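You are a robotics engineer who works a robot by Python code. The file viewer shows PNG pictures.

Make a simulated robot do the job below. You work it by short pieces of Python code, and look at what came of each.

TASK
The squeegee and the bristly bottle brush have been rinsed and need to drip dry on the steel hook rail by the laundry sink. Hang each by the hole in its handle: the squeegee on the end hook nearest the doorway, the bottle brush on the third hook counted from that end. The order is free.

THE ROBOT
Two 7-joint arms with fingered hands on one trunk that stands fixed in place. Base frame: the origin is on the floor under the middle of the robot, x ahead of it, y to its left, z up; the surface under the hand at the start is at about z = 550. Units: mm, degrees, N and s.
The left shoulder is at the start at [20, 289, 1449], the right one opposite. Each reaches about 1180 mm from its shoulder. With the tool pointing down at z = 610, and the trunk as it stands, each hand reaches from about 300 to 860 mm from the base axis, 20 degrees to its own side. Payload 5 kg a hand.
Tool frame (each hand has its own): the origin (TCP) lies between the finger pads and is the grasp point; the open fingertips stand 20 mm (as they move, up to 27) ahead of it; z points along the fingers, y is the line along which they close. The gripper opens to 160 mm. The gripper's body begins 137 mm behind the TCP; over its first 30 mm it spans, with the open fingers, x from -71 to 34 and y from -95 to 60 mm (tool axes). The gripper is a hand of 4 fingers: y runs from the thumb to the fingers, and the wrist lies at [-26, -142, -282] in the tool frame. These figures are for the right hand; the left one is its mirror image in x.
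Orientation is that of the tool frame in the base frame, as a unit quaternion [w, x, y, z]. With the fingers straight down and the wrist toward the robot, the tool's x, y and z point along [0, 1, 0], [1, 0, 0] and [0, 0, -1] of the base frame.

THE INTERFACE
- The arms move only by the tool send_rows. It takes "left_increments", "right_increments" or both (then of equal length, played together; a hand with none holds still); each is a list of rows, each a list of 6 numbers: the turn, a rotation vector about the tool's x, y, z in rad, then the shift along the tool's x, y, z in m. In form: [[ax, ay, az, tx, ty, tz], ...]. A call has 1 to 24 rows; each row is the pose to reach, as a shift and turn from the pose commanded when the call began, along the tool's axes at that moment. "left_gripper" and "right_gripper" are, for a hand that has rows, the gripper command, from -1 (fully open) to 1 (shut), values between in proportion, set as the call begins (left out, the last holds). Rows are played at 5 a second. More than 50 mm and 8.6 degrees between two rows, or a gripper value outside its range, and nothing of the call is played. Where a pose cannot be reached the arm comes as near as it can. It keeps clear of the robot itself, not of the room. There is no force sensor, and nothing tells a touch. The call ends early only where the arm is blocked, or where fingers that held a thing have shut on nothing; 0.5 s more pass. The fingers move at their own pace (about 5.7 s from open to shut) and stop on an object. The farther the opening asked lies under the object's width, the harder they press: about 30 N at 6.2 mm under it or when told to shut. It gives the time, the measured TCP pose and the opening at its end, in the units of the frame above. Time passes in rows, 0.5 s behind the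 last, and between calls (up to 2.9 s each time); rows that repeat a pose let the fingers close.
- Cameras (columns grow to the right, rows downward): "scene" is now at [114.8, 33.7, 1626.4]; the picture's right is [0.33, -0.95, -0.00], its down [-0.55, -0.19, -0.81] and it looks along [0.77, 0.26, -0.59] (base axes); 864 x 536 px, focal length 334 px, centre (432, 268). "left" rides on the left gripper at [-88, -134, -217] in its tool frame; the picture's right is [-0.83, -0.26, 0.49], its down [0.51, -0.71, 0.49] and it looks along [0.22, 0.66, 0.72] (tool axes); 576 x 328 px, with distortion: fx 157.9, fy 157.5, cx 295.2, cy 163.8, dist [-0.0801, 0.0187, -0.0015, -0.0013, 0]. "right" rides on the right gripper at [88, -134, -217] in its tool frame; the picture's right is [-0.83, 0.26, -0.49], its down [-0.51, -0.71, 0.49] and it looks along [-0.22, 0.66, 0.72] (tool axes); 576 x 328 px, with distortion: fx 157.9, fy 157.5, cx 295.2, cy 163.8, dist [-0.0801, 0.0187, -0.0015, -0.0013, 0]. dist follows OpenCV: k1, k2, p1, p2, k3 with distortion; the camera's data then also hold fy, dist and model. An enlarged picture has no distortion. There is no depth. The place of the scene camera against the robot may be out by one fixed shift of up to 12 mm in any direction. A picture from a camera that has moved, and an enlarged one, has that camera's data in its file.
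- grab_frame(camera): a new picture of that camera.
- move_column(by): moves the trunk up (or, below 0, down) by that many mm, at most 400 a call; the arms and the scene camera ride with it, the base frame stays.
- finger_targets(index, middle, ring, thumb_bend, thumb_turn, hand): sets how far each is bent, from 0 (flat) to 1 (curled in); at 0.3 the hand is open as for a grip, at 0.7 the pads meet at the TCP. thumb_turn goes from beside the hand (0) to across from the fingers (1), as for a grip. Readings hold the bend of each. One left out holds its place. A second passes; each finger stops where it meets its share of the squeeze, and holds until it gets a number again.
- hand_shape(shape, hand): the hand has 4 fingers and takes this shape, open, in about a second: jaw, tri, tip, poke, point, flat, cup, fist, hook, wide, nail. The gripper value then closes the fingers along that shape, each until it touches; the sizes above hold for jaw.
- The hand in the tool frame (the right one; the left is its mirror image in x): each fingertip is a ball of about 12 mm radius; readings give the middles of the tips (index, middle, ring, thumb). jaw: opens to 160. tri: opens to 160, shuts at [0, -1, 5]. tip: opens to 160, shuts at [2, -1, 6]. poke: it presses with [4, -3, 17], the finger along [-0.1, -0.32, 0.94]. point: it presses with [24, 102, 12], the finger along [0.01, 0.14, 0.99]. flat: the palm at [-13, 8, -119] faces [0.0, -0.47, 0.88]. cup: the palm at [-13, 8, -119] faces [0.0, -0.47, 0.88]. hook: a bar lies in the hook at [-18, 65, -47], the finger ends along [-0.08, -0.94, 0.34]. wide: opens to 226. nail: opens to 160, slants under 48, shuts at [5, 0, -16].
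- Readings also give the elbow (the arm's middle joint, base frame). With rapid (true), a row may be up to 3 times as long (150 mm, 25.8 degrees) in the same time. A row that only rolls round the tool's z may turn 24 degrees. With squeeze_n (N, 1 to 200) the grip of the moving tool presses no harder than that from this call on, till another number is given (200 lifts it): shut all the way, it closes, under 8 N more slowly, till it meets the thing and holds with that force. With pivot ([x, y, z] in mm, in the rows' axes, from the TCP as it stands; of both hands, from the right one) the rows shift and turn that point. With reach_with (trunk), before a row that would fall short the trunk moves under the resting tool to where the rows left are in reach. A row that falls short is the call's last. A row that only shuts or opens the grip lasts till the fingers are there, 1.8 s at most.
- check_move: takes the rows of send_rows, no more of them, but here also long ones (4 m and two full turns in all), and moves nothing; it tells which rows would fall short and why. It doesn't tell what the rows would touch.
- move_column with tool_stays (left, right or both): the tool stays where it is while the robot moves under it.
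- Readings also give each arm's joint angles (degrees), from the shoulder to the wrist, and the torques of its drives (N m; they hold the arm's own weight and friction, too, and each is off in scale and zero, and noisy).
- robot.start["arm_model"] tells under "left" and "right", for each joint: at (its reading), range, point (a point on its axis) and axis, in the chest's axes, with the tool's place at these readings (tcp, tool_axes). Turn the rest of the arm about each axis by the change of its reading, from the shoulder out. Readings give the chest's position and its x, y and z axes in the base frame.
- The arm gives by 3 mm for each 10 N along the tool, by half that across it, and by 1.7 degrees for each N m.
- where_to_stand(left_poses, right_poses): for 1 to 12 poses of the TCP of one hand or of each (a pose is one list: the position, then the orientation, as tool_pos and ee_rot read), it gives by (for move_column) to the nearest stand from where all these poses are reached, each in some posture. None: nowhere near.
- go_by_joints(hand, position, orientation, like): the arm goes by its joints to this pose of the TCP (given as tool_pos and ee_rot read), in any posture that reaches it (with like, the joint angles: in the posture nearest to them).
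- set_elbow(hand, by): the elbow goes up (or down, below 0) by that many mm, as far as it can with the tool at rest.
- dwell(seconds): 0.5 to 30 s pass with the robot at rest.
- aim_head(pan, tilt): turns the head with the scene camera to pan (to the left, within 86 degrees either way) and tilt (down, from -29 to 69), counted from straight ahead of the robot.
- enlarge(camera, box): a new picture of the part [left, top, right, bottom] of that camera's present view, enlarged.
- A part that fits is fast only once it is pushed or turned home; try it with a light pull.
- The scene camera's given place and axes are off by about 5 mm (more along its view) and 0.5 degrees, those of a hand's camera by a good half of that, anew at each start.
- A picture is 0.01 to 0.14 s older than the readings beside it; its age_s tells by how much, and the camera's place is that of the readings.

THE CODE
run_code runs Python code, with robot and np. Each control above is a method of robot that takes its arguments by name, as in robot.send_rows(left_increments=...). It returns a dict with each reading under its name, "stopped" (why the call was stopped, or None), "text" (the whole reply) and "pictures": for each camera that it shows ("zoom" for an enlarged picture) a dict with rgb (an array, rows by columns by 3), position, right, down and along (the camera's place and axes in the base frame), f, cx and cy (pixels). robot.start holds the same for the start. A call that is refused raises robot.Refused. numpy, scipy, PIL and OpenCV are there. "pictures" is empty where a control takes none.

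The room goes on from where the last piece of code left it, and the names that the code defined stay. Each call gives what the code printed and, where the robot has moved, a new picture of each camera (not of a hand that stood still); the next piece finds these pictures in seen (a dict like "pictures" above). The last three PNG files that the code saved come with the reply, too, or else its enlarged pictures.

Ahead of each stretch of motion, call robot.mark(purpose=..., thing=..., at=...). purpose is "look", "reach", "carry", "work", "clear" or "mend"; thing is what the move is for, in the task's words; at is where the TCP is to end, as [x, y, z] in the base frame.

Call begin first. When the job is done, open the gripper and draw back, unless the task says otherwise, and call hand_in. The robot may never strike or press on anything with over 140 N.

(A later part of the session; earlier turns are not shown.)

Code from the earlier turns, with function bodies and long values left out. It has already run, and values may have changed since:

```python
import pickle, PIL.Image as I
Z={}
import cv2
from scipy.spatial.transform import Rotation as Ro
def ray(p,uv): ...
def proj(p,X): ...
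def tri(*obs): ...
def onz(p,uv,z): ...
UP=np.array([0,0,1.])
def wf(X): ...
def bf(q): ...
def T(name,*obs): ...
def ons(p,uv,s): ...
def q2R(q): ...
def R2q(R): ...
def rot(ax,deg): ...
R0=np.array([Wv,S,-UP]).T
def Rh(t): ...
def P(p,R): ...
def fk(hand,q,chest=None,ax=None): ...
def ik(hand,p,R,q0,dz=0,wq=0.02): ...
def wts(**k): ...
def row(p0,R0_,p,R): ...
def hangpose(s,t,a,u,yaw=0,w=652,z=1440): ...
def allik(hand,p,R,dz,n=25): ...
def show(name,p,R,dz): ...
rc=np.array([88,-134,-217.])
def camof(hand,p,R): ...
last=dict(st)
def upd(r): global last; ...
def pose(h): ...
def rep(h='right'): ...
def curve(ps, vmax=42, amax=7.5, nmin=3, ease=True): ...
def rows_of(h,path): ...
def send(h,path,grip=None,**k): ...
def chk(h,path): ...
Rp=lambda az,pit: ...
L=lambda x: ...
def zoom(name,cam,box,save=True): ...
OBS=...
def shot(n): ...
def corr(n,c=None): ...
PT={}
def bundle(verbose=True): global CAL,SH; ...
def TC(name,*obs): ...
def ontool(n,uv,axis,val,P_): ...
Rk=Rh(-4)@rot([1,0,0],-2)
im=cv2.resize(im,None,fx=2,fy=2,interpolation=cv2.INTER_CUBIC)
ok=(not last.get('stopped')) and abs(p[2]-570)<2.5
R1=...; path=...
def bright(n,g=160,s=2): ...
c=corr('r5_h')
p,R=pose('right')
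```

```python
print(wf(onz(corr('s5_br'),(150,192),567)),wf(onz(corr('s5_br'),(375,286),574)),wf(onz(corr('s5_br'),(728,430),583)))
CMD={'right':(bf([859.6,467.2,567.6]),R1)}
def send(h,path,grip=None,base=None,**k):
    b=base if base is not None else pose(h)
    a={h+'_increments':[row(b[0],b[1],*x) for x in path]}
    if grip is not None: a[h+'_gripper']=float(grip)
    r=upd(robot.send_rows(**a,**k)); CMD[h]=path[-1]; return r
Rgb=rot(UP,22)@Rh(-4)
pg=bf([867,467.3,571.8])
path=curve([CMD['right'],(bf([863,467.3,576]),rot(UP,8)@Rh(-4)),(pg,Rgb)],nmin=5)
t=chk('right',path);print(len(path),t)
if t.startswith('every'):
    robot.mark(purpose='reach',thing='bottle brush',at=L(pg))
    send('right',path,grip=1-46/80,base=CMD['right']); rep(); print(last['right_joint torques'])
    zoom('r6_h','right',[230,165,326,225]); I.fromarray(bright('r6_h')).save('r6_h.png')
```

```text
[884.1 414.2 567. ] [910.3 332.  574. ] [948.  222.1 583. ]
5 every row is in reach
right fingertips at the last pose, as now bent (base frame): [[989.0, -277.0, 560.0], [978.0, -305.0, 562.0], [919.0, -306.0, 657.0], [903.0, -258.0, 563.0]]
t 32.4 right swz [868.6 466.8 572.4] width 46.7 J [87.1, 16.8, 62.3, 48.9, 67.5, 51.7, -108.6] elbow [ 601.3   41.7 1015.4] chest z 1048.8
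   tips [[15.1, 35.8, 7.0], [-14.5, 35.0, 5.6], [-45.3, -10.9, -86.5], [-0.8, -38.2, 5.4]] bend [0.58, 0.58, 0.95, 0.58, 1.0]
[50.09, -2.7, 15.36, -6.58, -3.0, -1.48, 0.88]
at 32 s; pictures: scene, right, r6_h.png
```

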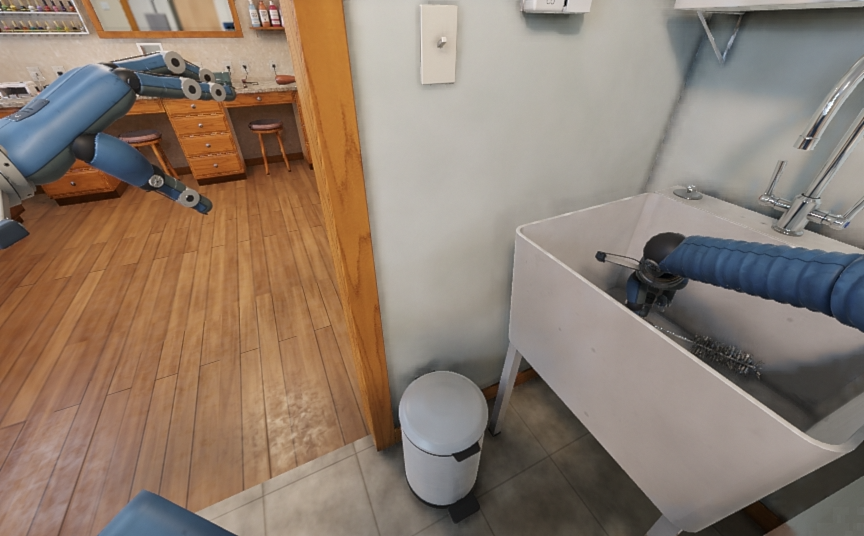

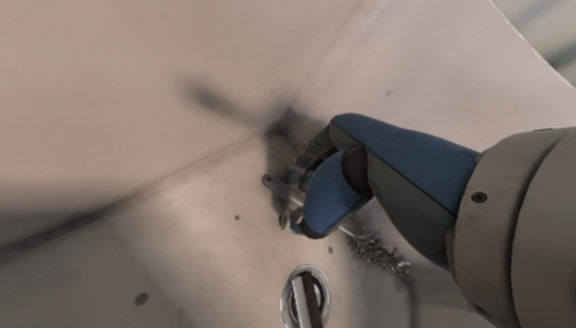

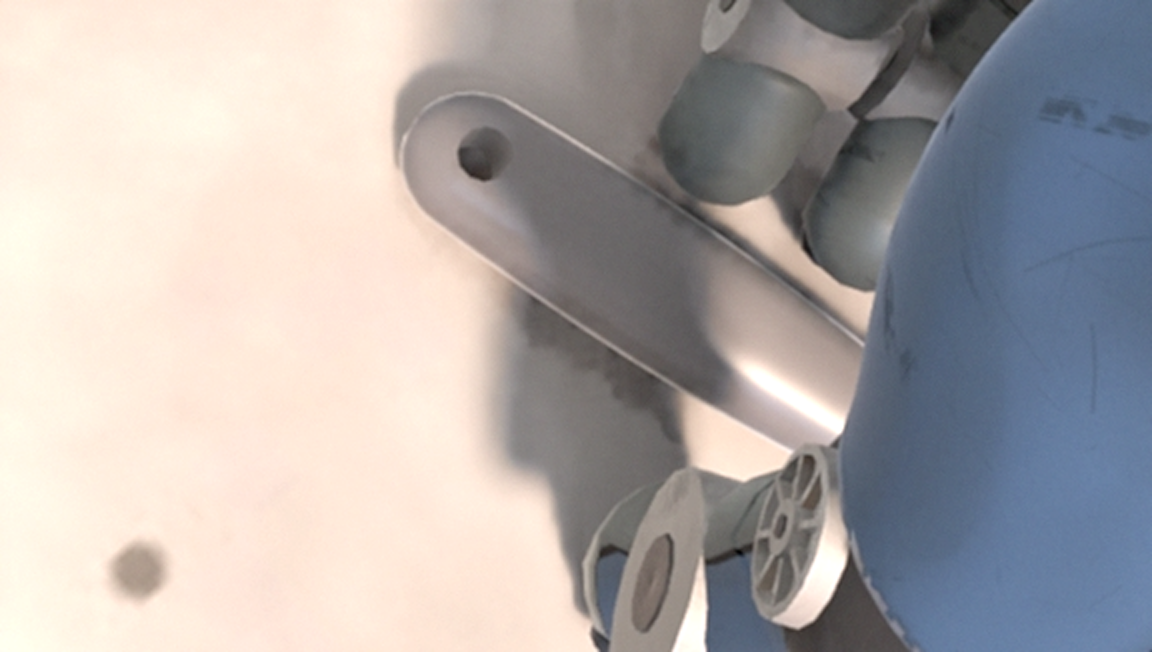

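```python
PR=pose('right')
for uv,z in [((242.5,76.5),4),((350,110),9),((300,170),9)]: print(ontool('r6_h',uv,2,z,PR))
pg2=CMD['right'][0]+bf([-0.8,0,-0.3])
send('right',[(pg2,CMD['right'][1])]*7,grip=1,base=CMD['right'],squeeze_n=16); rep(); print(last['right_joint torques']); print(last['text'][:300])
zoom('r7_h','right',[230,165,326,225]); I.fromarray(bright('r7_h')).save('r7_h.png')
```

```text
[53.9  6.4  4. ]
[16.  18.8  9. ]
[24.5 -9.4  9. ]
t 35.6 right swz [866.7 466.9 572.2] width 17.1 J [87.2, 17.0, 62.3, 49.3, 67.2, 51.5, -108.1] elbow [ 598.1   41.1 1010.7] chest z 1048.2
   tips [[14.6, 19.6, 6.5], [-15.0, 17.2, 6.5], [-45.1, -6.8, -102.2], [0.6, -25.2, 4.8]] bend [0.66, 0.68, 1.0, 0.64, 1.0]
[49.79, -4.45, 15.28, -6.85, -2.42, -1.37, 0.89]
time_s: 35.6
left_tool_pos: [525.3, 560.7, 1066.3]
left_ee_rot: [0.365, 0.66, 0.575, 0.318]
left_gripper_width: 159.9
left_shape: jaw
left_bend: [0.3, 0.3, 0.3, 0.3, 0.97]
left_fingertips: [[-11.5, 92.1, 5.4], [19.9, 91.4, 6.0], [47.0, 92.8, 0.2], [0.4, -92.8, 2.7]]
left_joint angles: [138.4, 126.2,
at 36 s; pictures: scene, right, r7_h.png
```

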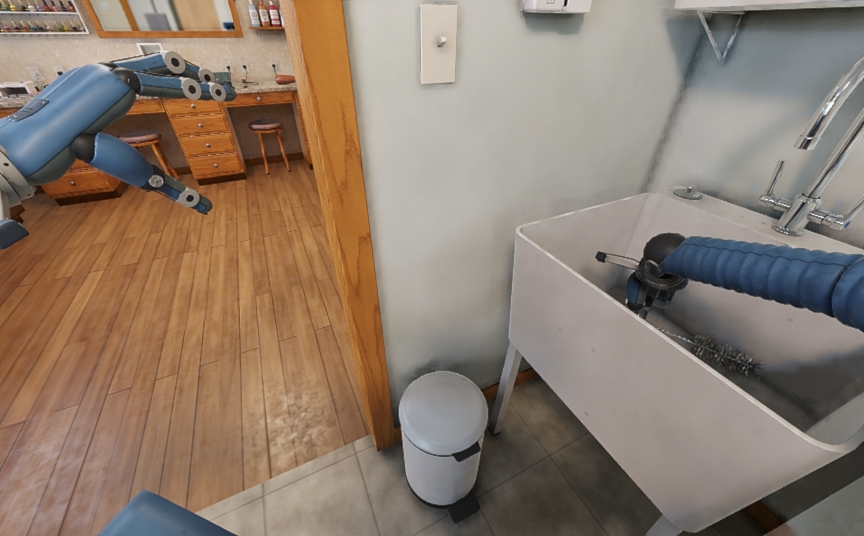

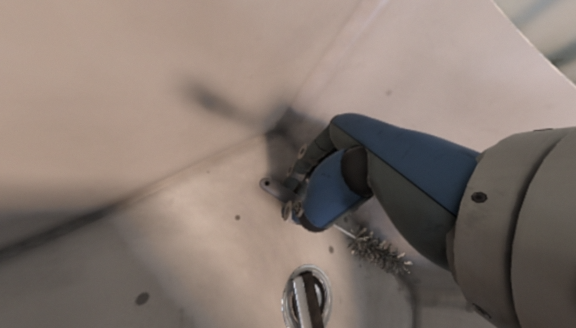

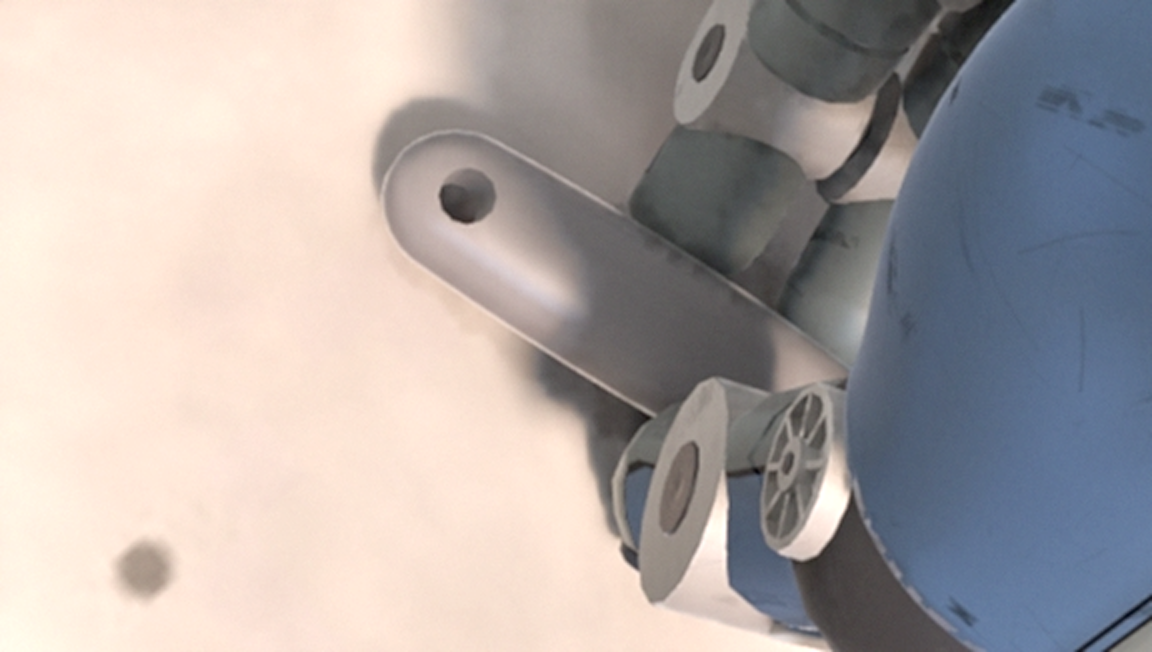

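```python
robot.mark(purpose='carry',thing='bottle brush',at=L(bf([495,600,1440])))
b=CMD['right']
path=curve([b,(b[0]+bf([-4,0,35]),b[1]),(bf([830,470,650]),rot(UP,17)@Rh(-4))],vmax=16)
send('right',path,base=b); rep(); print(last['right_joint torques'])
zoom('r8_h','right',[230,165,326,225]); I.fromarray(bright('r8_h',200)).save('r8_h.png')
zoom('s8_br','scene',[590,260,780,380]);
```

```text
t 37.8 right swz [831.5 468.1 649.4] width 16.9 J [94.3, 18.8, 63.1, 59.9, 67.3, 62.0, -100.0] elbow [ 606.8   30.2 1068.5] chest z 1048.0
   tips [[14.6, 19.6, 6.5], [-15.0, 17.2, 6.5], [-45.1, -6.8, -102.2], [0.6, -25.2, 4.8]] bend [0.66, 0.68, 1.0, 0.64, 1.0]
[53.09, -6.24, 19.85, -8.36, -3.7, -0.99, 0.97]
at 38 s; pictures: scene, right, r8_h.png, s8_br.png
```

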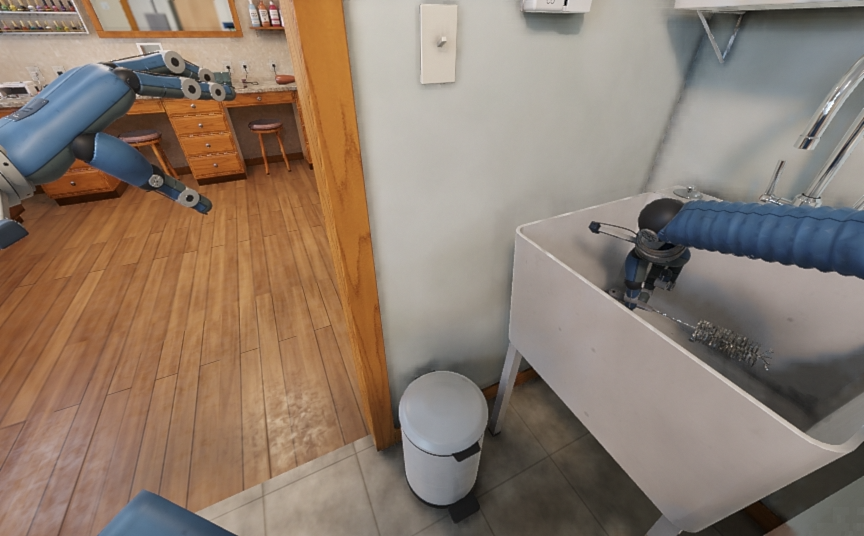

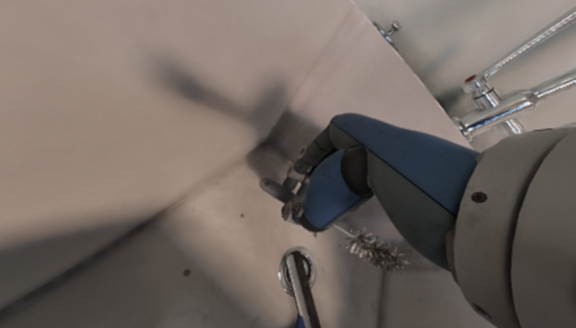

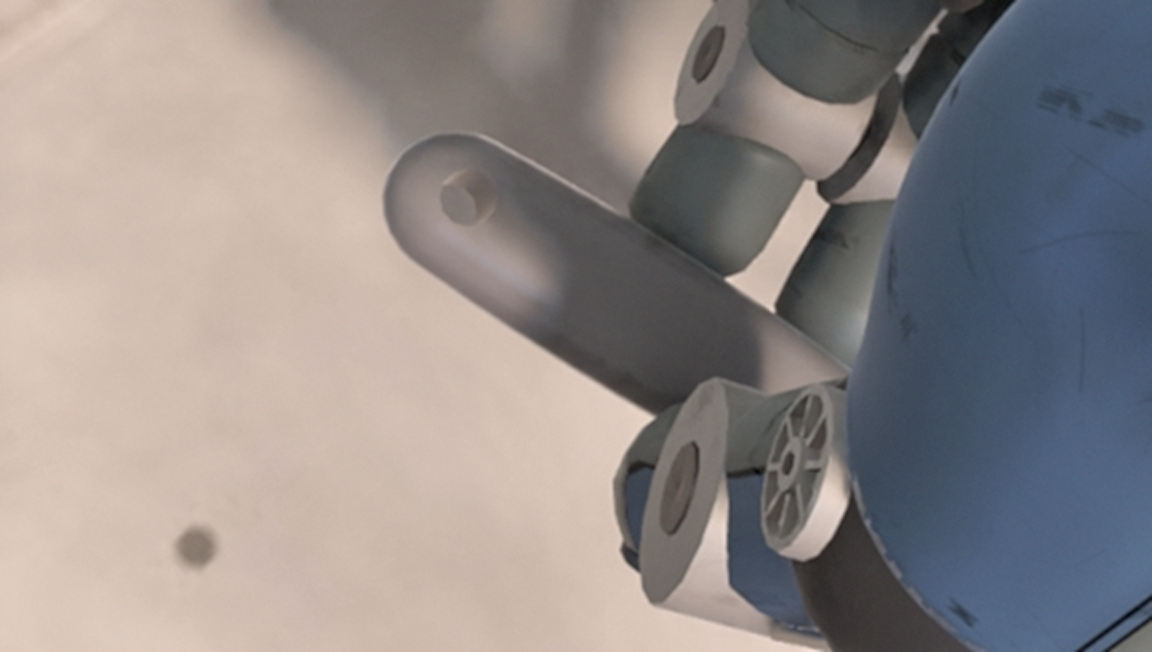

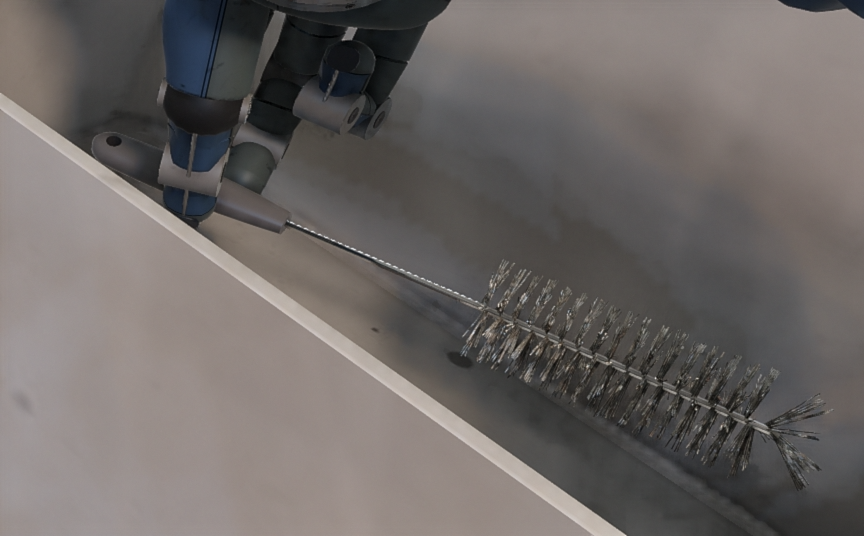

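```python
PR8=pose('right')
def tool(X,P_): return P_[1].T@(np.array(X)-P_[0])
X=TC('hole top',('r8_h',(233.8,98.3)),('s8_br',(114,140.5)));print(tool(X,PR8))
zoom('r8_hole','right',[255,176,283,192]); I.fromarray(bright('r8_hole',220)).save('r8_hole.png')
zoom('r8_w','right',[325,215,421,275]);
zoom('s8_hole','scene',[602,280,652,312]);
```

```text
hole top swz [813.5 516.3 641.8] err [0.4 0.4]
[51.8 -2.8  4. ]
at 38 s; pictures: r8_hole.png, r8_w.png, s8_hole.png
```

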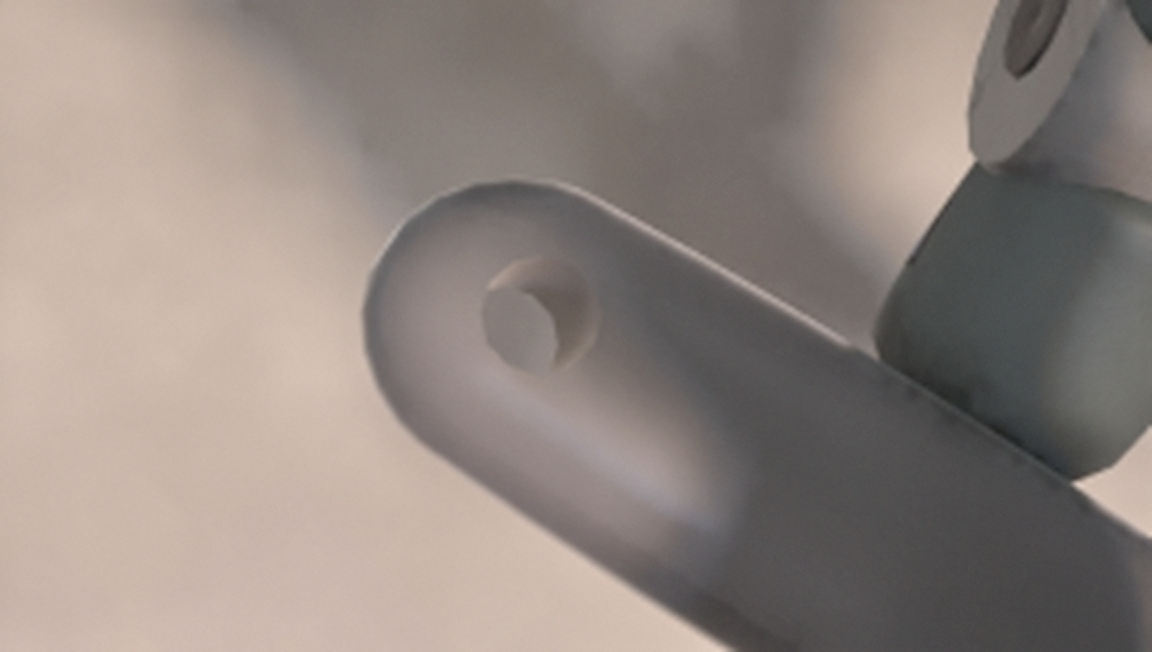

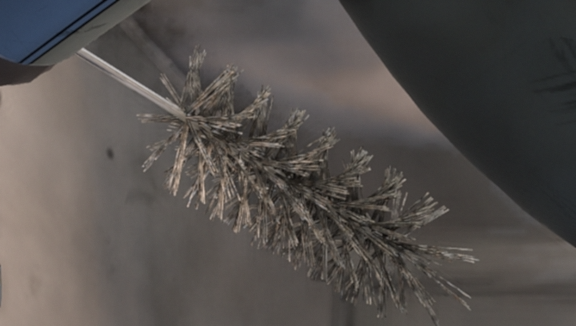

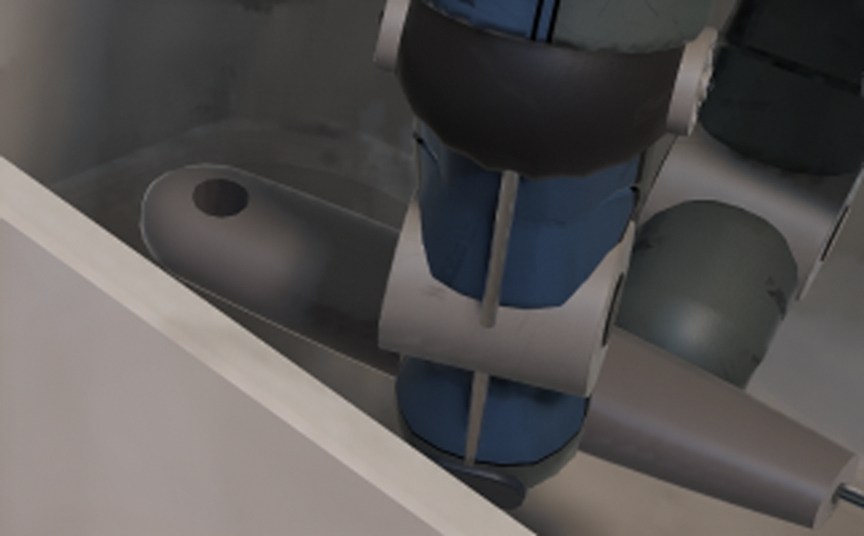

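```python
print(Z['r8_hole']['f'])
X=TC('hole top',('r8_hole',(270.3,157.8)),('s8_hole',(220.5,197.5)));Ht=tool(X,PR8);print(Ht)
X=TC('bristle start',('r8_w',(187,117)),('s8_br',(483,307)));Bs=tool(X,PR8);print(Bs)
X=TC('bristle end',('r8_w',(392,244)),('s8_br',(770,430)));Be=tool(X,PR8);print(Be)
print('neck',ontool('s8_hole',(838,491),1,-4,PR8))
def trays(n,uv,P_):
    o,d=ray(corr(n),uv); return P_[1].T@(o-P_[0]),P_[1].T@d
o,d0=trays('r8_hole',(270.3,157.8),PR8);D=np.linalg.norm(Ht-o);print(D,np.round(d0,3).tolist())
for nm,uv in dict(right=(299.5,158),up=(270.3,128),bot=(249.3,172.3),end=(194,124),sideA=(305,104),sideB=(229,232)).items():
    print(nm,(trays('r8_hole',uv,PR8)[1]-d0)*D,np.linalg.norm(trays('r8_hole',uv,PR8)[1]-d0)*D)
db=trays('r8_hole',(249.3,172.3),PR8)[1]
for k in (8,9,10,11,12,13): v=o+db*(D+k)-(o+d0*D); print(k,v,np.linalg.norm(v),np.degrees(np.arctan2(v[1],v[2])))
o2,d2=trays('s8_hole',(220.5,197.5),PR8);print('scene dir',np.round(d2,3).tolist(),np.degrees(np.arctan2(d2[1],d2[2])))
D2=np.linalg.norm(Ht-o2)
for uv in [(192,197),(249,198),(220.5,178),(220.5,217),(290,187),(250,312),(620,328),(583,452)]: print(uv,(trays('s8_hole',uv,PR8)[1]-d2)*D2,np.linalg.norm(trays('s8_hole',uv,PR8)[1]-d2)*D2)
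```

```text
1728.6
hole top swz [813.6 516.2 641.4] err [0.3 0.3]
[51.7 -2.8  4.4]
bristle start swz [860.6 327.8 651.6] err [0.2 0.2]
[-142.5  -13.8    7.6]
bristle end swz [889.9 215.6 659. ] err [0.5 0.5]
[-258.5  -19.2    8.3]
neck [-46.6  -4.   11.8]
256.05008864241506 [-0.132, 0.504, 0.854]
right [-3.6  1.5 -1.5] 4.17538966195902
up [ 2.1  3.3 -1.7] 4.289178268502485
bot [ 1.6 -2.7  1.8] 3.5985835189135984
end [11.8 -0.3  1.7] 11.938505173001682
sideA [-0.4  7.8 -4.8] 9.14585744572969
sideB [ -0.2 -10.4   5.8] 11.944396793395615
8 [0.5 1.2 8.7] 8.795135333415272 8.16117557191999
9 [0.4 1.7 9.6] 9.716222558530745 10.320746025016916
10 [ 0.3  2.2 10.4] 10.65155181561415 12.101038865007927
11 [ 0.2  2.7 11.3] 11.597677843194521 13.591214014969095
12 [ 0.   3.2 12.1] 12.5521594408427 14.855240557668365
13 [-0.1  3.7 13. ] 13.513226184081576 15.939974178175598
scene dir [0.196, 0.814, 0.547] 56.09541018067433
(192, 197) [ 3.8 -1.6  1. ] 4.272008337886609
(249, 198) [-3.8  1.6 -1. ] 4.252907027963434
(220.5, 178) [ 1.3  1.5 -2.7] 3.3152363863630283
(220.5, 217) [-1.3 -1.5  2.7] 3.3139209819504987
(290, 187) [-8.6  4.7 -4. ] 10.553849738717405
(250, 312) [-11.3  -7.2  14.5] 19.739551605788275
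(620, 328) [-60.   10.8   2.1] 60.980427765168564
(583, 452) [-63.1  -0.6  19.7] 66.07355596339987
at 38 s; pictures: none, as the robot has not moved
```

```python
def frame(xo,zo):
    x=np.array(xo,float);x/=np.linalg.norm(x);z=np.array(zo,float);z-=x*(z@x);z/=np.linalg.norm(z);return np.array([x,np.cross(z,x),z]).T
OBJ=dict(R=frame([0.998,0.058,0.007],[-0.02,0.26,0.966]),c=np.array([51.7,-1.3,10.2]))
def hp(swz,t,yaw=0,roll=0):
    Rt=rot(UP,yaw)@Rh(t)@rot([1,0,0],roll)@OBJ['R'].T
    return bf(swz)-Rt@OBJ['c'],Rt
for dz in (0,80):
    q=np.array([125,10,72,85,80,90,-80.])
    for t,sw in ((10,[495,653,1452]),(45,[495,655,1422]),(80,[495,665,1420])):
        q,e,pts=ik('right',*hp(sw,t),q,dz); print(dz,t,q,round(e,1),'elbow',wf(pts[3]),'wrist',wf(pts[5]))
b=pose('right')
Rc=hp([0,0,0],4,8)[1]
path=curve([b,(bf([735,460,740]),rot(UP,10)@Rh(-2)),(bf([670,455,900]),rot(UP,10)@Rh(0)),(bf([630,470,1030]),Rc)],vmax=32)
t=chk('right',path);print(len(path),t)
for p,R in path[::2]: print(wf(p).round(0),'brush tip',wf(p+R@[-285,-20,8]).round(0),'knuckle',wf(p+R@[-30,85,-60]).round(0),'cam',wf(p+R@rc).round(0),'wrist',wf(p+R@[-26,-142,-282]).round(0))
if t.startswith('every'):
    send('right',path); rep()
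    if not last.get('stopped') and last['right_gripper_width']>12:
        zoom('s9_br','scene',[600,120,864,330]); zoom('r9_sink','right',[150,170,320,310])
        r=upd(robot.move_column(by=400)); rep()
```

```text
0 10 [118.5   0.5  82.3  55.2  94.   91.7 -83.6] 0.0 elbow [ 478.   108.5 1659.1] wrist [ 439.3  511.  1748.9]
0 45 [105.   23.4  88.4  98.1  58.5  67.2 -45.5] 0.0 elbow [ 612.3   -7.1 1558.4] wrist [ 439.3  368.5 1583.8]
0 80 [ 78.1  27.2  96.4 105.5   1.1  54.9 -15.6] 0.0 elbow [ 628.7  -30.4 1368.1] wrist [ 439.3  337.5 1388.3]
80 10 [114.5   3.2  79.6  63.5  91.6  86.8 -77.6] 0.0 elbow [ 504.1  103.8 1709.8] wrist [ 439.3  511.  1748.9]
80 45 [ 99.4  23.8  85.2 100.5  50.7  64.8 -40.7] 0.0 elbow [ 620.1   -4.  1596.4] wrist [ 439.3  368.5 1583.9]
80 80 [ 72.4  26.8  93.2 103.   -8.5  52.6 -10.1] 0.0 elbow [ 619.8  -34.9 1406.1] wrist [ 439.3  337.5 1388.3]
16 every row is in reach
right fingertips at the last pose, as now bent (base frame): [[803.0, -103.0, 1021.0], [784.0, -126.0, 1019.0], [765.0, -163.0, 1127.0], [758.0, -93.0, 1033.0]]
[824. 467. 657.] brush tip [887. 189. 668.] knuckle [913. 467. 718.] cam [667. 527. 868.] wrist [690. 420. 940.]
[787. 464. 694.] brush tip [838. 183. 701.] knuckle [876. 459. 755.] cam [633. 528. 906.] wrist [653. 419. 977.]
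[748. 461. 742.] brush tip [785. 178. 745.] knuckle [836. 451. 803.] cam [597. 528. 955.] wrist [ 612.  417. 1025.]
[714. 458. 795.] brush tip [745. 174. 793.] knuckle [803. 445. 855.] cam [ 566.  526. 1010.] wrist [ 578.  414. 1077.]
[690. 457. 852.] brush tip [720. 173. 847.] knuckle [779. 443. 912.] cam [ 544.  523. 1070.] wrist [ 557.  410. 1136.]
[669. 459. 911.] brush tip [700. 175. 900.] knuckle [761. 445. 965.] cam [ 535.  520. 1138.] wrist [ 552.  406. 1201.]
[649. 464. 971.] brush tip [682. 181. 951.] knuckle [ 746.  450. 1016.] cam [ 536.  520. 1209.] wrist [ 560.  405. 1269.]
[ 633.  469. 1020.] brush tip [667. 186. 993.] knuckle [ 734.  455. 1056.] cam [ 543.  520. 1269.] wrist [ 573.  404. 1324.]
t 41.7 right swz [ 630.2  470.5 1029.8] width 15.5 J [118.6, 19.7, 80.9, 69.2, 93.5, 91.8, -98.4] elbow [ 569.7   -9.4 1251.1] chest z 1046.9
   tips [[14.6, 19.6, 6.5], [-15.0, 17.2, 6.5], [-45.2, -7.3, -103.6], [0.4, -24.1, 4.6]] bend [0.66, 0.68, 1.0, 0.65, 1.0]
t 47.2 right swz [ 630.5  470.8 1428.8] width 15.0 J [118.6, 20.0, 81.0, 69.7, 93.4, 91.9, -98.1] elbow [ 572.5   -9.9 1648.2] chest z 1446.2
   tips [[15.3, 19.9, 5.7], [-15.0, 17.2, 6.5], [-45.2, -7.3, -103.6], [0.4, -24.1, 4.6]] bend [0.66, 0.67, 1.0, 0.65, 1.0]
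at 47 s; pictures: scene, right, left, s9_br.png, r9_sink.png
```

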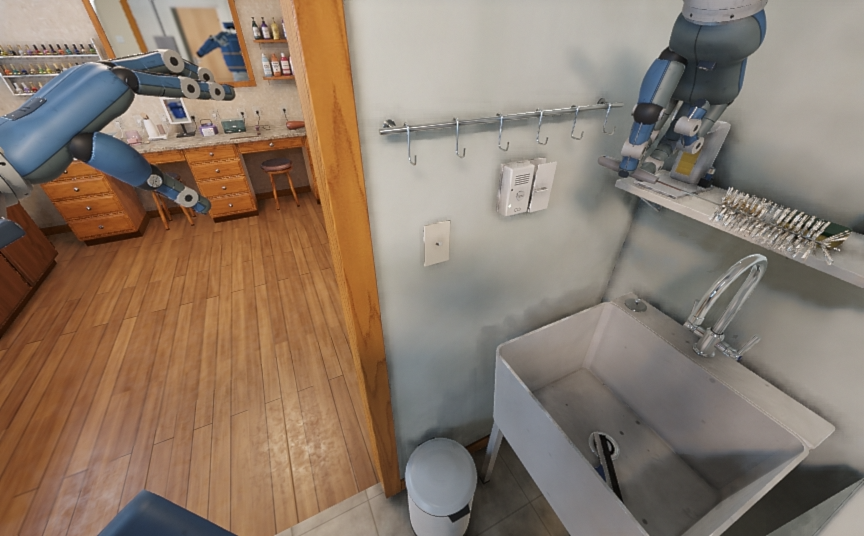

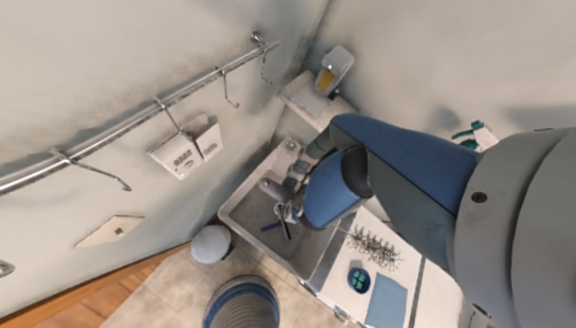

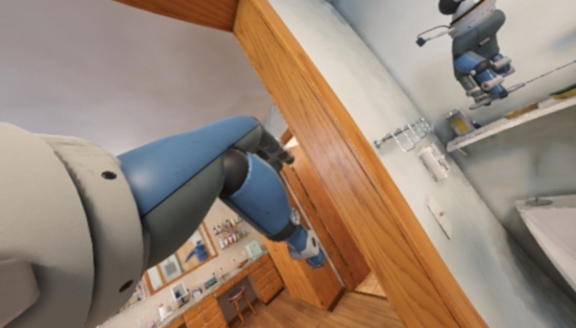

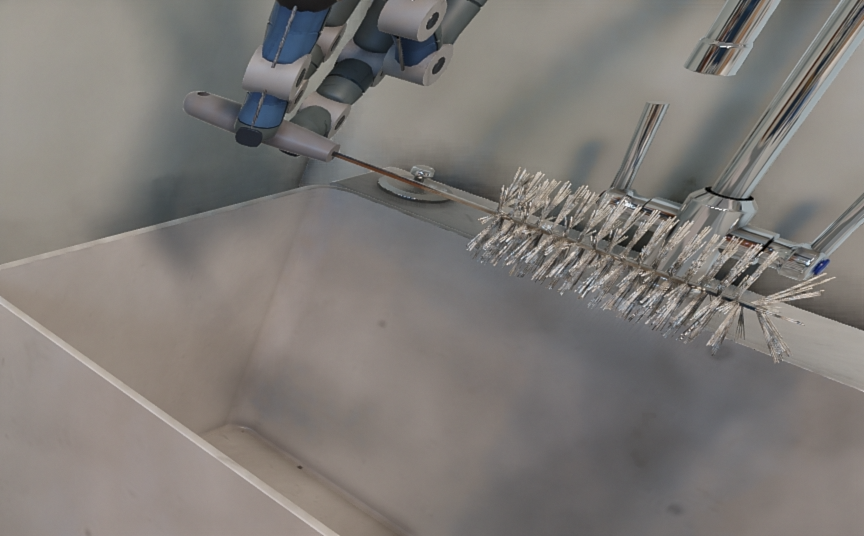

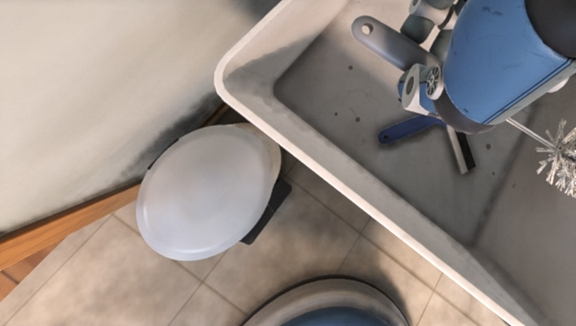

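```python
PR10=pose('right')
zoom('r10_hole','right',[255,176,283,192]); I.fromarray(bright('r10_hole',220)).save('r10_hole.png')
zoom('s10_h','scene',[590,135,690,197]);
zoom('l10_h','left',[455,80,525,120]); I.fromarray(bright('l10_h',230)).save('l10_h.png')
zoom('r10_w','right',[325,215,421,275],False);zoom('s10_w','scene',[590,130,864,280],False);
```

```text
at 47 s; pictures: r10_hole.png, s10_h.png, l10_h.png
```

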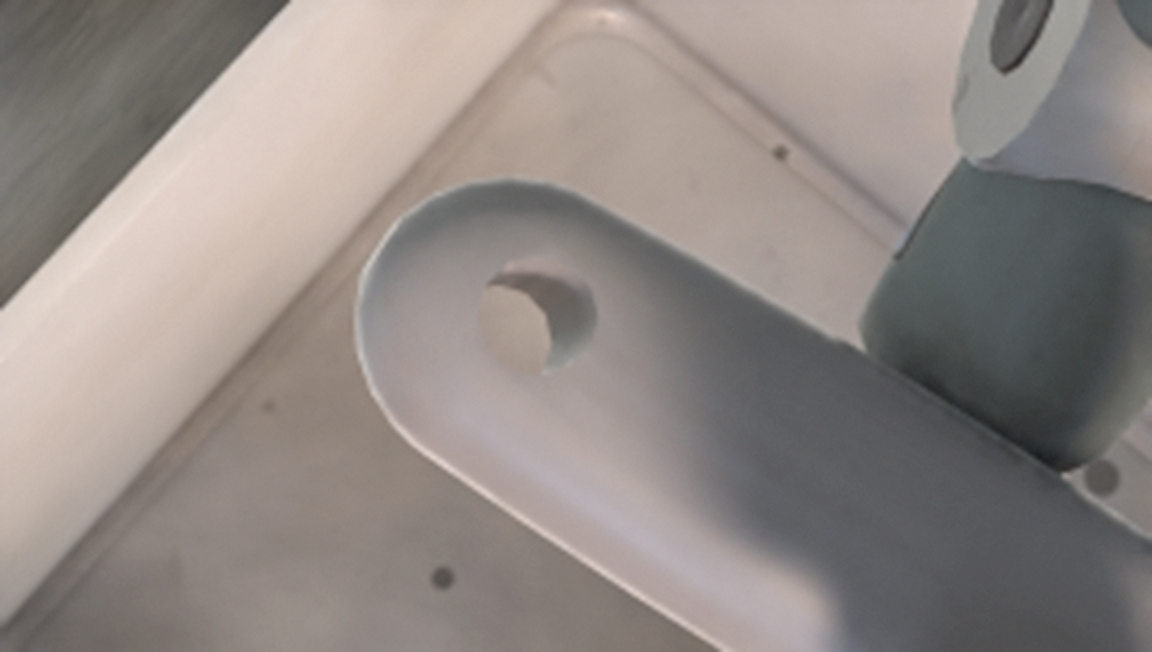

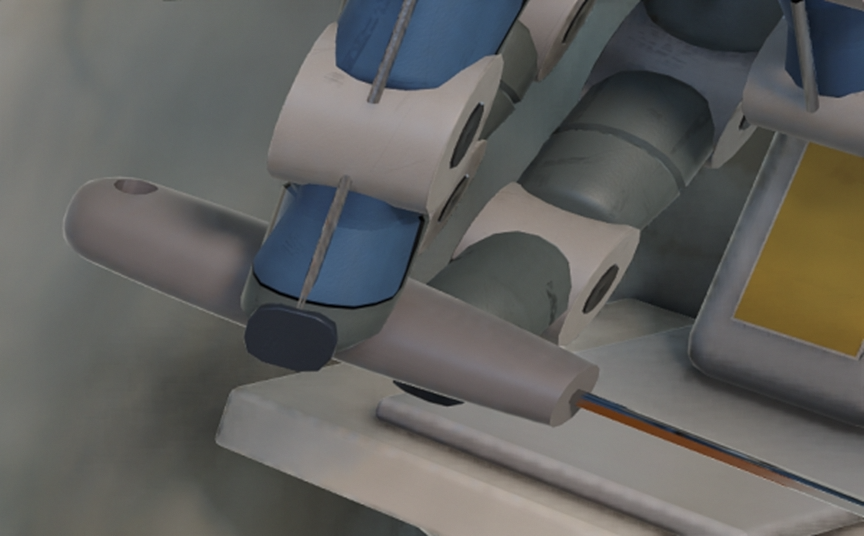

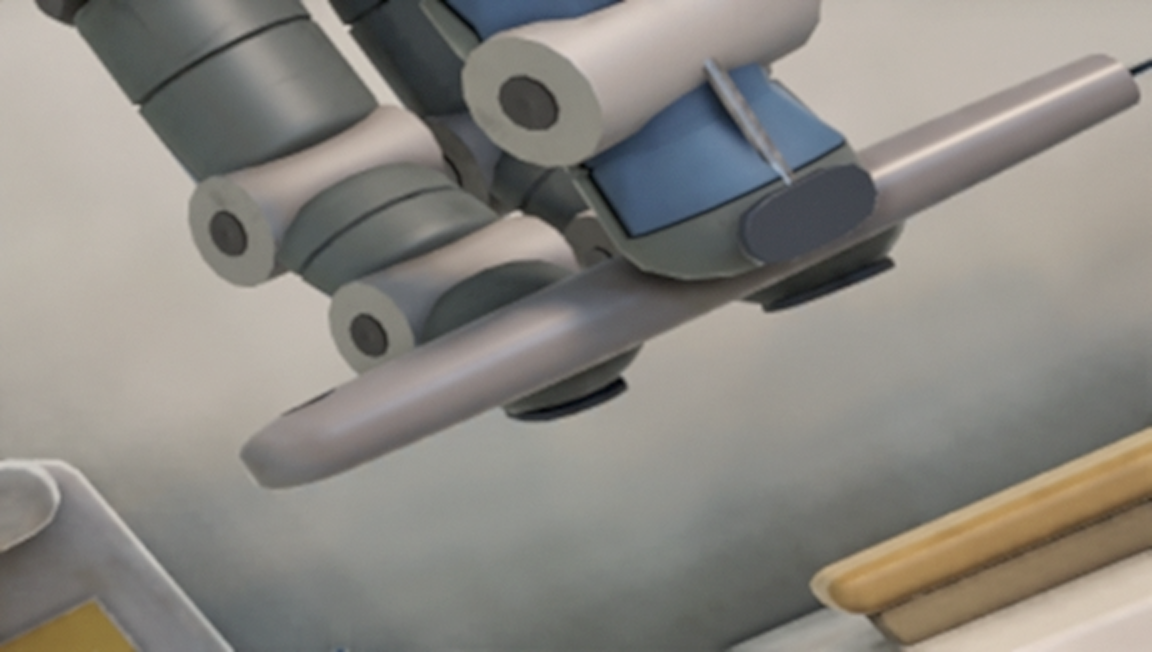

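```python
Z['right10']=seen['right']
for k in ('h2','h3','h4','h5','h6'): print(k,proj('right10',PT[k]))
zoom('r10_h3','right',[80,158,150,200]); I.fromarray(bright('r10_h3',240)).save('r10_h3.png')
zoom('l10_rail','left',[380,118,440,156]); I.fromarray(bright('l10_rail',240)).save('l10_rail.png')
zoom('s10_rail','scene',[385,105,529,185]);
```

```text
h2 [-22.7 284. ]
h3 [124.6 190.1]
h4 [190.4 138.9]
h5 [237.9 103.8]
h6 [272.5  79.2]
at 47 s; pictures: r10_h3.png, l10_rail.png, s10_rail.png
```

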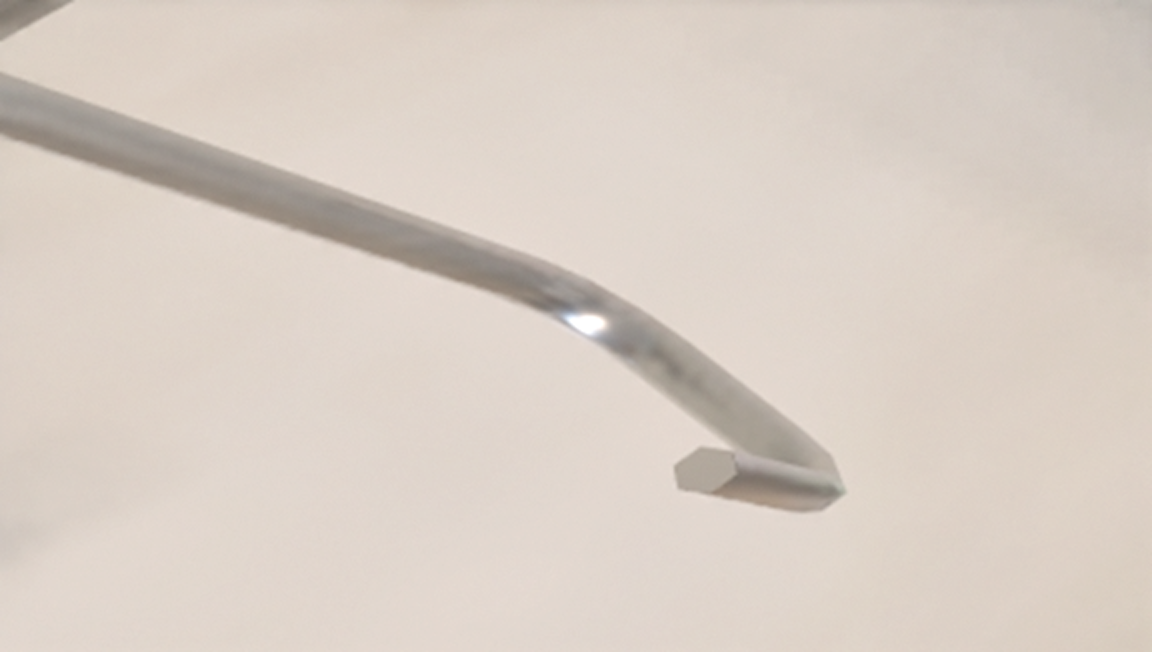

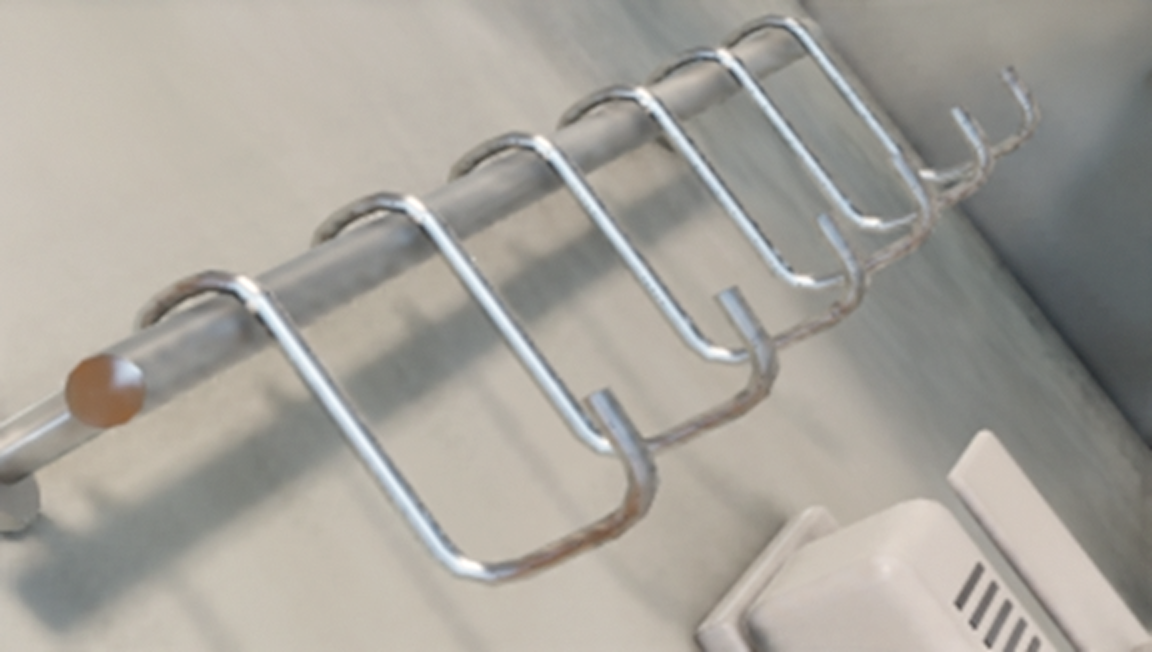

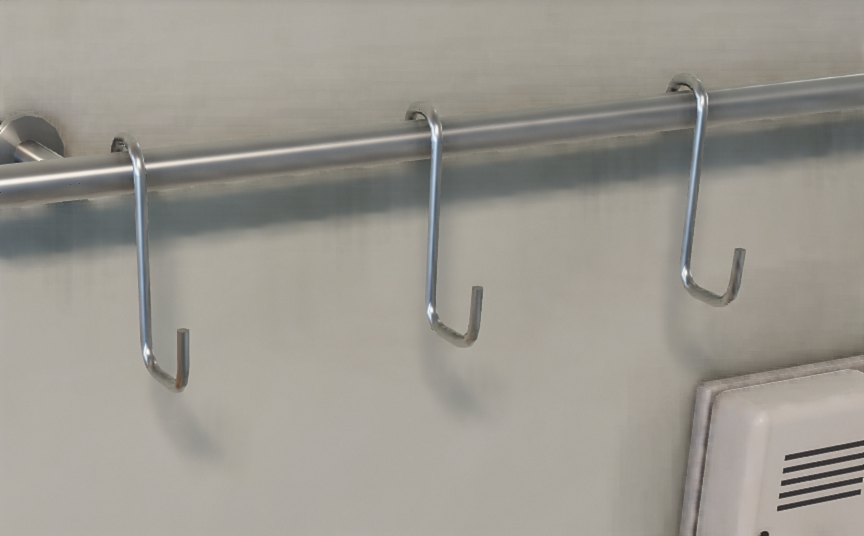

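```python
zoom('r10_h5','right',[175,65,290,150]); I.fromarray(bright('r10_h5',240)).save('r10_h5.png')
I.fromarray(Z['r10_w']['rgb']).save('r10_w.png');I.fromarray(Z['s10_w']['rgb']).save('s10_w.png')
```

```text
at 47 s; pictures: r10_h5.png, r10_w.png, s10_w.png
```

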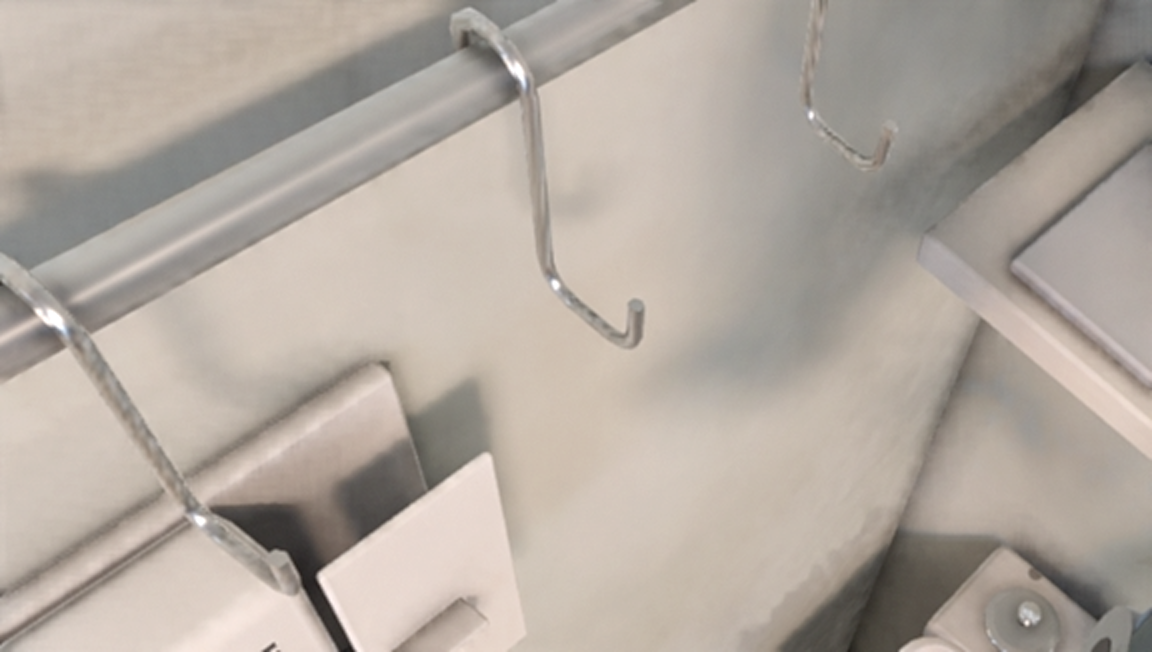

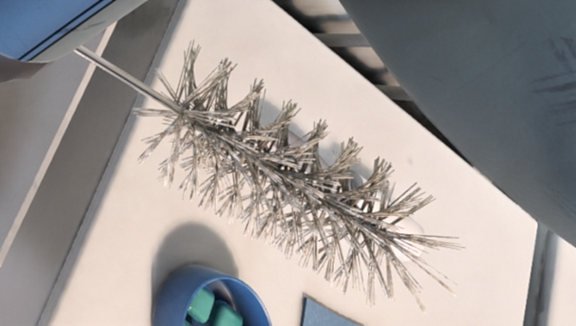

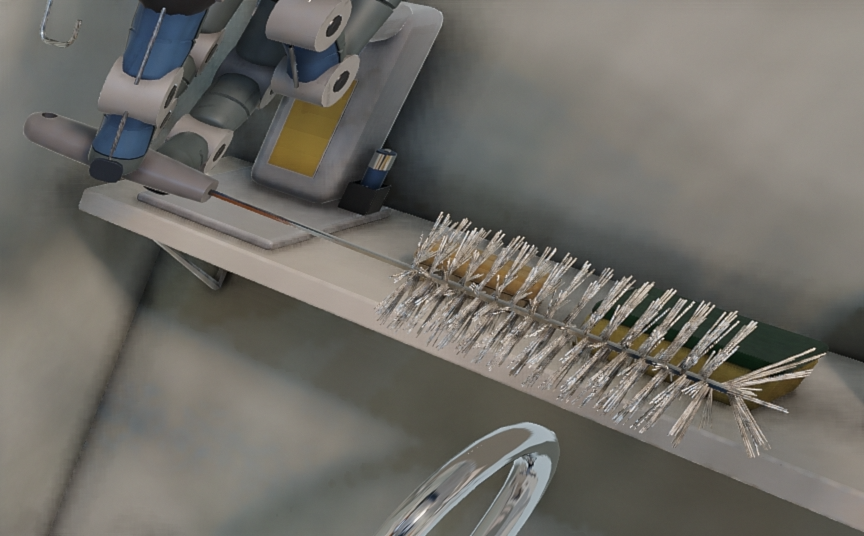

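```python
h=lambda u,v:((u-0.5)/2,(v-0.5)/2)
OBS['h1']+=[('l10_rail',h(596,393)),('s10_rail',(183,330.5))]
OBS['h2']+=[('l10_rail',h(724,290)),('s10_rail',(477,287.5))]
OBS['h3']+=[('l10_rail',h(823,216)),('s10_rail',(740.5,249.5)),('r10_h3',h(706,470))]
OBS['h4']+=[('r10_h5',h(277,558))]
OBS['h5']+=[('r10_h5',h(636,305)),('l10_rail',h(956,108))]
OBS['h6']+=[('r10_h5',h(891,126)),('l10_rail',h(1006,69))]
OBS['b10hole']=[('r10_hole',h(538,315)),('s10_h',(136,186)),('l10_h',h(308,402))]
OBS['b10neck']=[('s10_h',(577,397)),('l10_h',h(1124,74))]
bundle(['h1','h2','h3','h4','h5','h6','b10hole','b10neck','spot3','spot4','shole'])
Ht=tool(PT['b10hole'],PR10);Nk=tool(PT['b10neck'],PR10);print(Ht,Nk)
Bs=tool(TC('bs',('r10_w',(183,113)),('s10_w',(413,268))),PR10);Be=tool(TC('be',('r10_w',(380,234)),('s10_w',(728,389))),PR10);print(Bs,Be)
s1=wf(PT['h1'])
for uv in [(596,393),(615,425),(636,460),(641,490),(628,515),(600,533),(550,555),(495,574),(460,565),(435,535),(250,292),(584,399),(608,387)]: print(uv,ons(corr('l10_rail'),h(*uv),s1[0])-s1)
o3,d3=trays('l10_h',h(308,402),PR10);D3=np.linalg.norm(Ht-o3);print('left dir',np.round(d3,3).tolist(),np.degrees(np.arctan2(d3[1],d3[2])))
for a_,b_ in [((308,402),(341,473)),((560,279),(600,362)),((1100,56),(1128,107)),((241,455),(258,484))]:
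    print(np.linalg.norm(trays('l10_h',h(*a_),PR10)[1]-trays('l10_h',h(*b_),PR10)[1])*D3)
o2,d2=trays('s10_h',(136,186),PR10);print('scene dir',np.round(d2,3).tolist(),np.degrees(np.arctan2(d2[1],d2[2])))
D2=np.linalg.norm(Ht-o2)
for uv in [(114,183.5),(158,188.5),(137,178.5),(135,194)]: print((trays('s10_h',uv,PR10)[1]-d2)*D2)
```

```text
[[0.23, -0.04, -0.11, -0.22, -0.52, 6.38], [0.04, 0.03, 0.19, -3.19, 0.05, -1.15], [-0.08, -0.12, -0.4, -0.29, 0.61, 1.72]] 
 sd [[0.12, 0.16, 0.13, 2.58, 2.64, 2.24], [0.13, 0.09, 0.11, 1.72, 1.88, 1.44], [0.09, 0.08, 0.12, 1.46, 1.18, 1.33]] cost 29.776722769659436
h1 [ 295.3  656.1 1440.5] sd [1.2 1.6 1.5] res [0.2 0.2 0.1 0.2 0.2 0.1]
h2 [ 395.1  655.2 1440.4] sd [1.1 1.5 1.5] res [0.2 0.4 0.1 0.6 0.3 0.1]
h3 [ 494.8  653.7 1440.5] sd [1.1 1.5 1.4] res [0.3 0.7 0.2 0.2 0.5 0.8 0.2 0.2]
h4 [ 594.7  653.1 1440.8] sd [1.1 1.4 1.5] res [0.4 0.2 0.7 0.1]
h5 [ 694.6  652.6 1440.3] sd [1.1 1.4 1.5] res [0.1 0.3 0.2 0.2 0.1 0.3]
h6 [ 794.4  651.8 1440.3] sd [1.2 1.4 1.5] res [0.3 0.5 0.4 0.4 0.2 0.1]
spot3 [783.5 502.6 546.8] sd [1.3 1.6 3.1] res [0.6 0.1 0.9 0.3 0.3 0.2]
spot4 [667.5 502.6 546.9] sd [1.3 1.6 2.7] res [0.4 0.3 0.2 0.4 0.1]
shole [602.2 362.  562.5] sd [1.4 1.9 7.1] res [0.3 0.6 0.2]
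b10hole [ 617.3  522.2 1432.2] sd [1.  1.4 1.5] res [0.  0.1 0.4]
b10neck [ 630.2  424.7 1417.2] sd [1.9 1.8 1.6] res [0.  0.2]
[53.1 -2.4  2.2] [-46.1  -7.    9.6]
bs swz [ 646.3  330.3 1410.2] err [0.4 0.4]
be swz [ 664.5  217.8 1399.7] err [0.9 0.9]
[-142.   -10.     8.6] [-256.4  -14.1    9.7]
(596, 393) [-0.   0.2 -0. ]
(615, 425) [-0.   0.6 -5.5]
(636, 460) [  0.    1.1 -11.5]
(641, 490) [  0.    2.8 -15.8]
(628, 515) [ -0.    6.1 -18.4]
(600, 533) [ -0.   10.4 -19.1]
(550, 555) [ -0.   17.4 -18.9]
(495, 574) [  0.  25. -18.]
(460, 565) [  0.   28.2 -14.4]
(435, 535) [ 0.  28.6 -8.5]
(250, 292) [ 0.  30.  39.2]
(584, 399) [-0.   1.9 -0. ]
(608, 387) [ 0.  -1.5 -0. ]
left dir [-0.228, 0.946, -0.229] 103.57521733919836
16.38253677964797
18.18662447850156
10.188921558727595
7.080123300544727
scene dir [0.381, 0.922, 0.065] 85.99769928802088
[ 3.9 -1.7  0.9]
[-3.9  1.6 -0.9]
[ 0.5 -0.1 -1.4]
[-0.6  0.1  1.5]
at 47 s; pictures: none, as the robot has not moved
```

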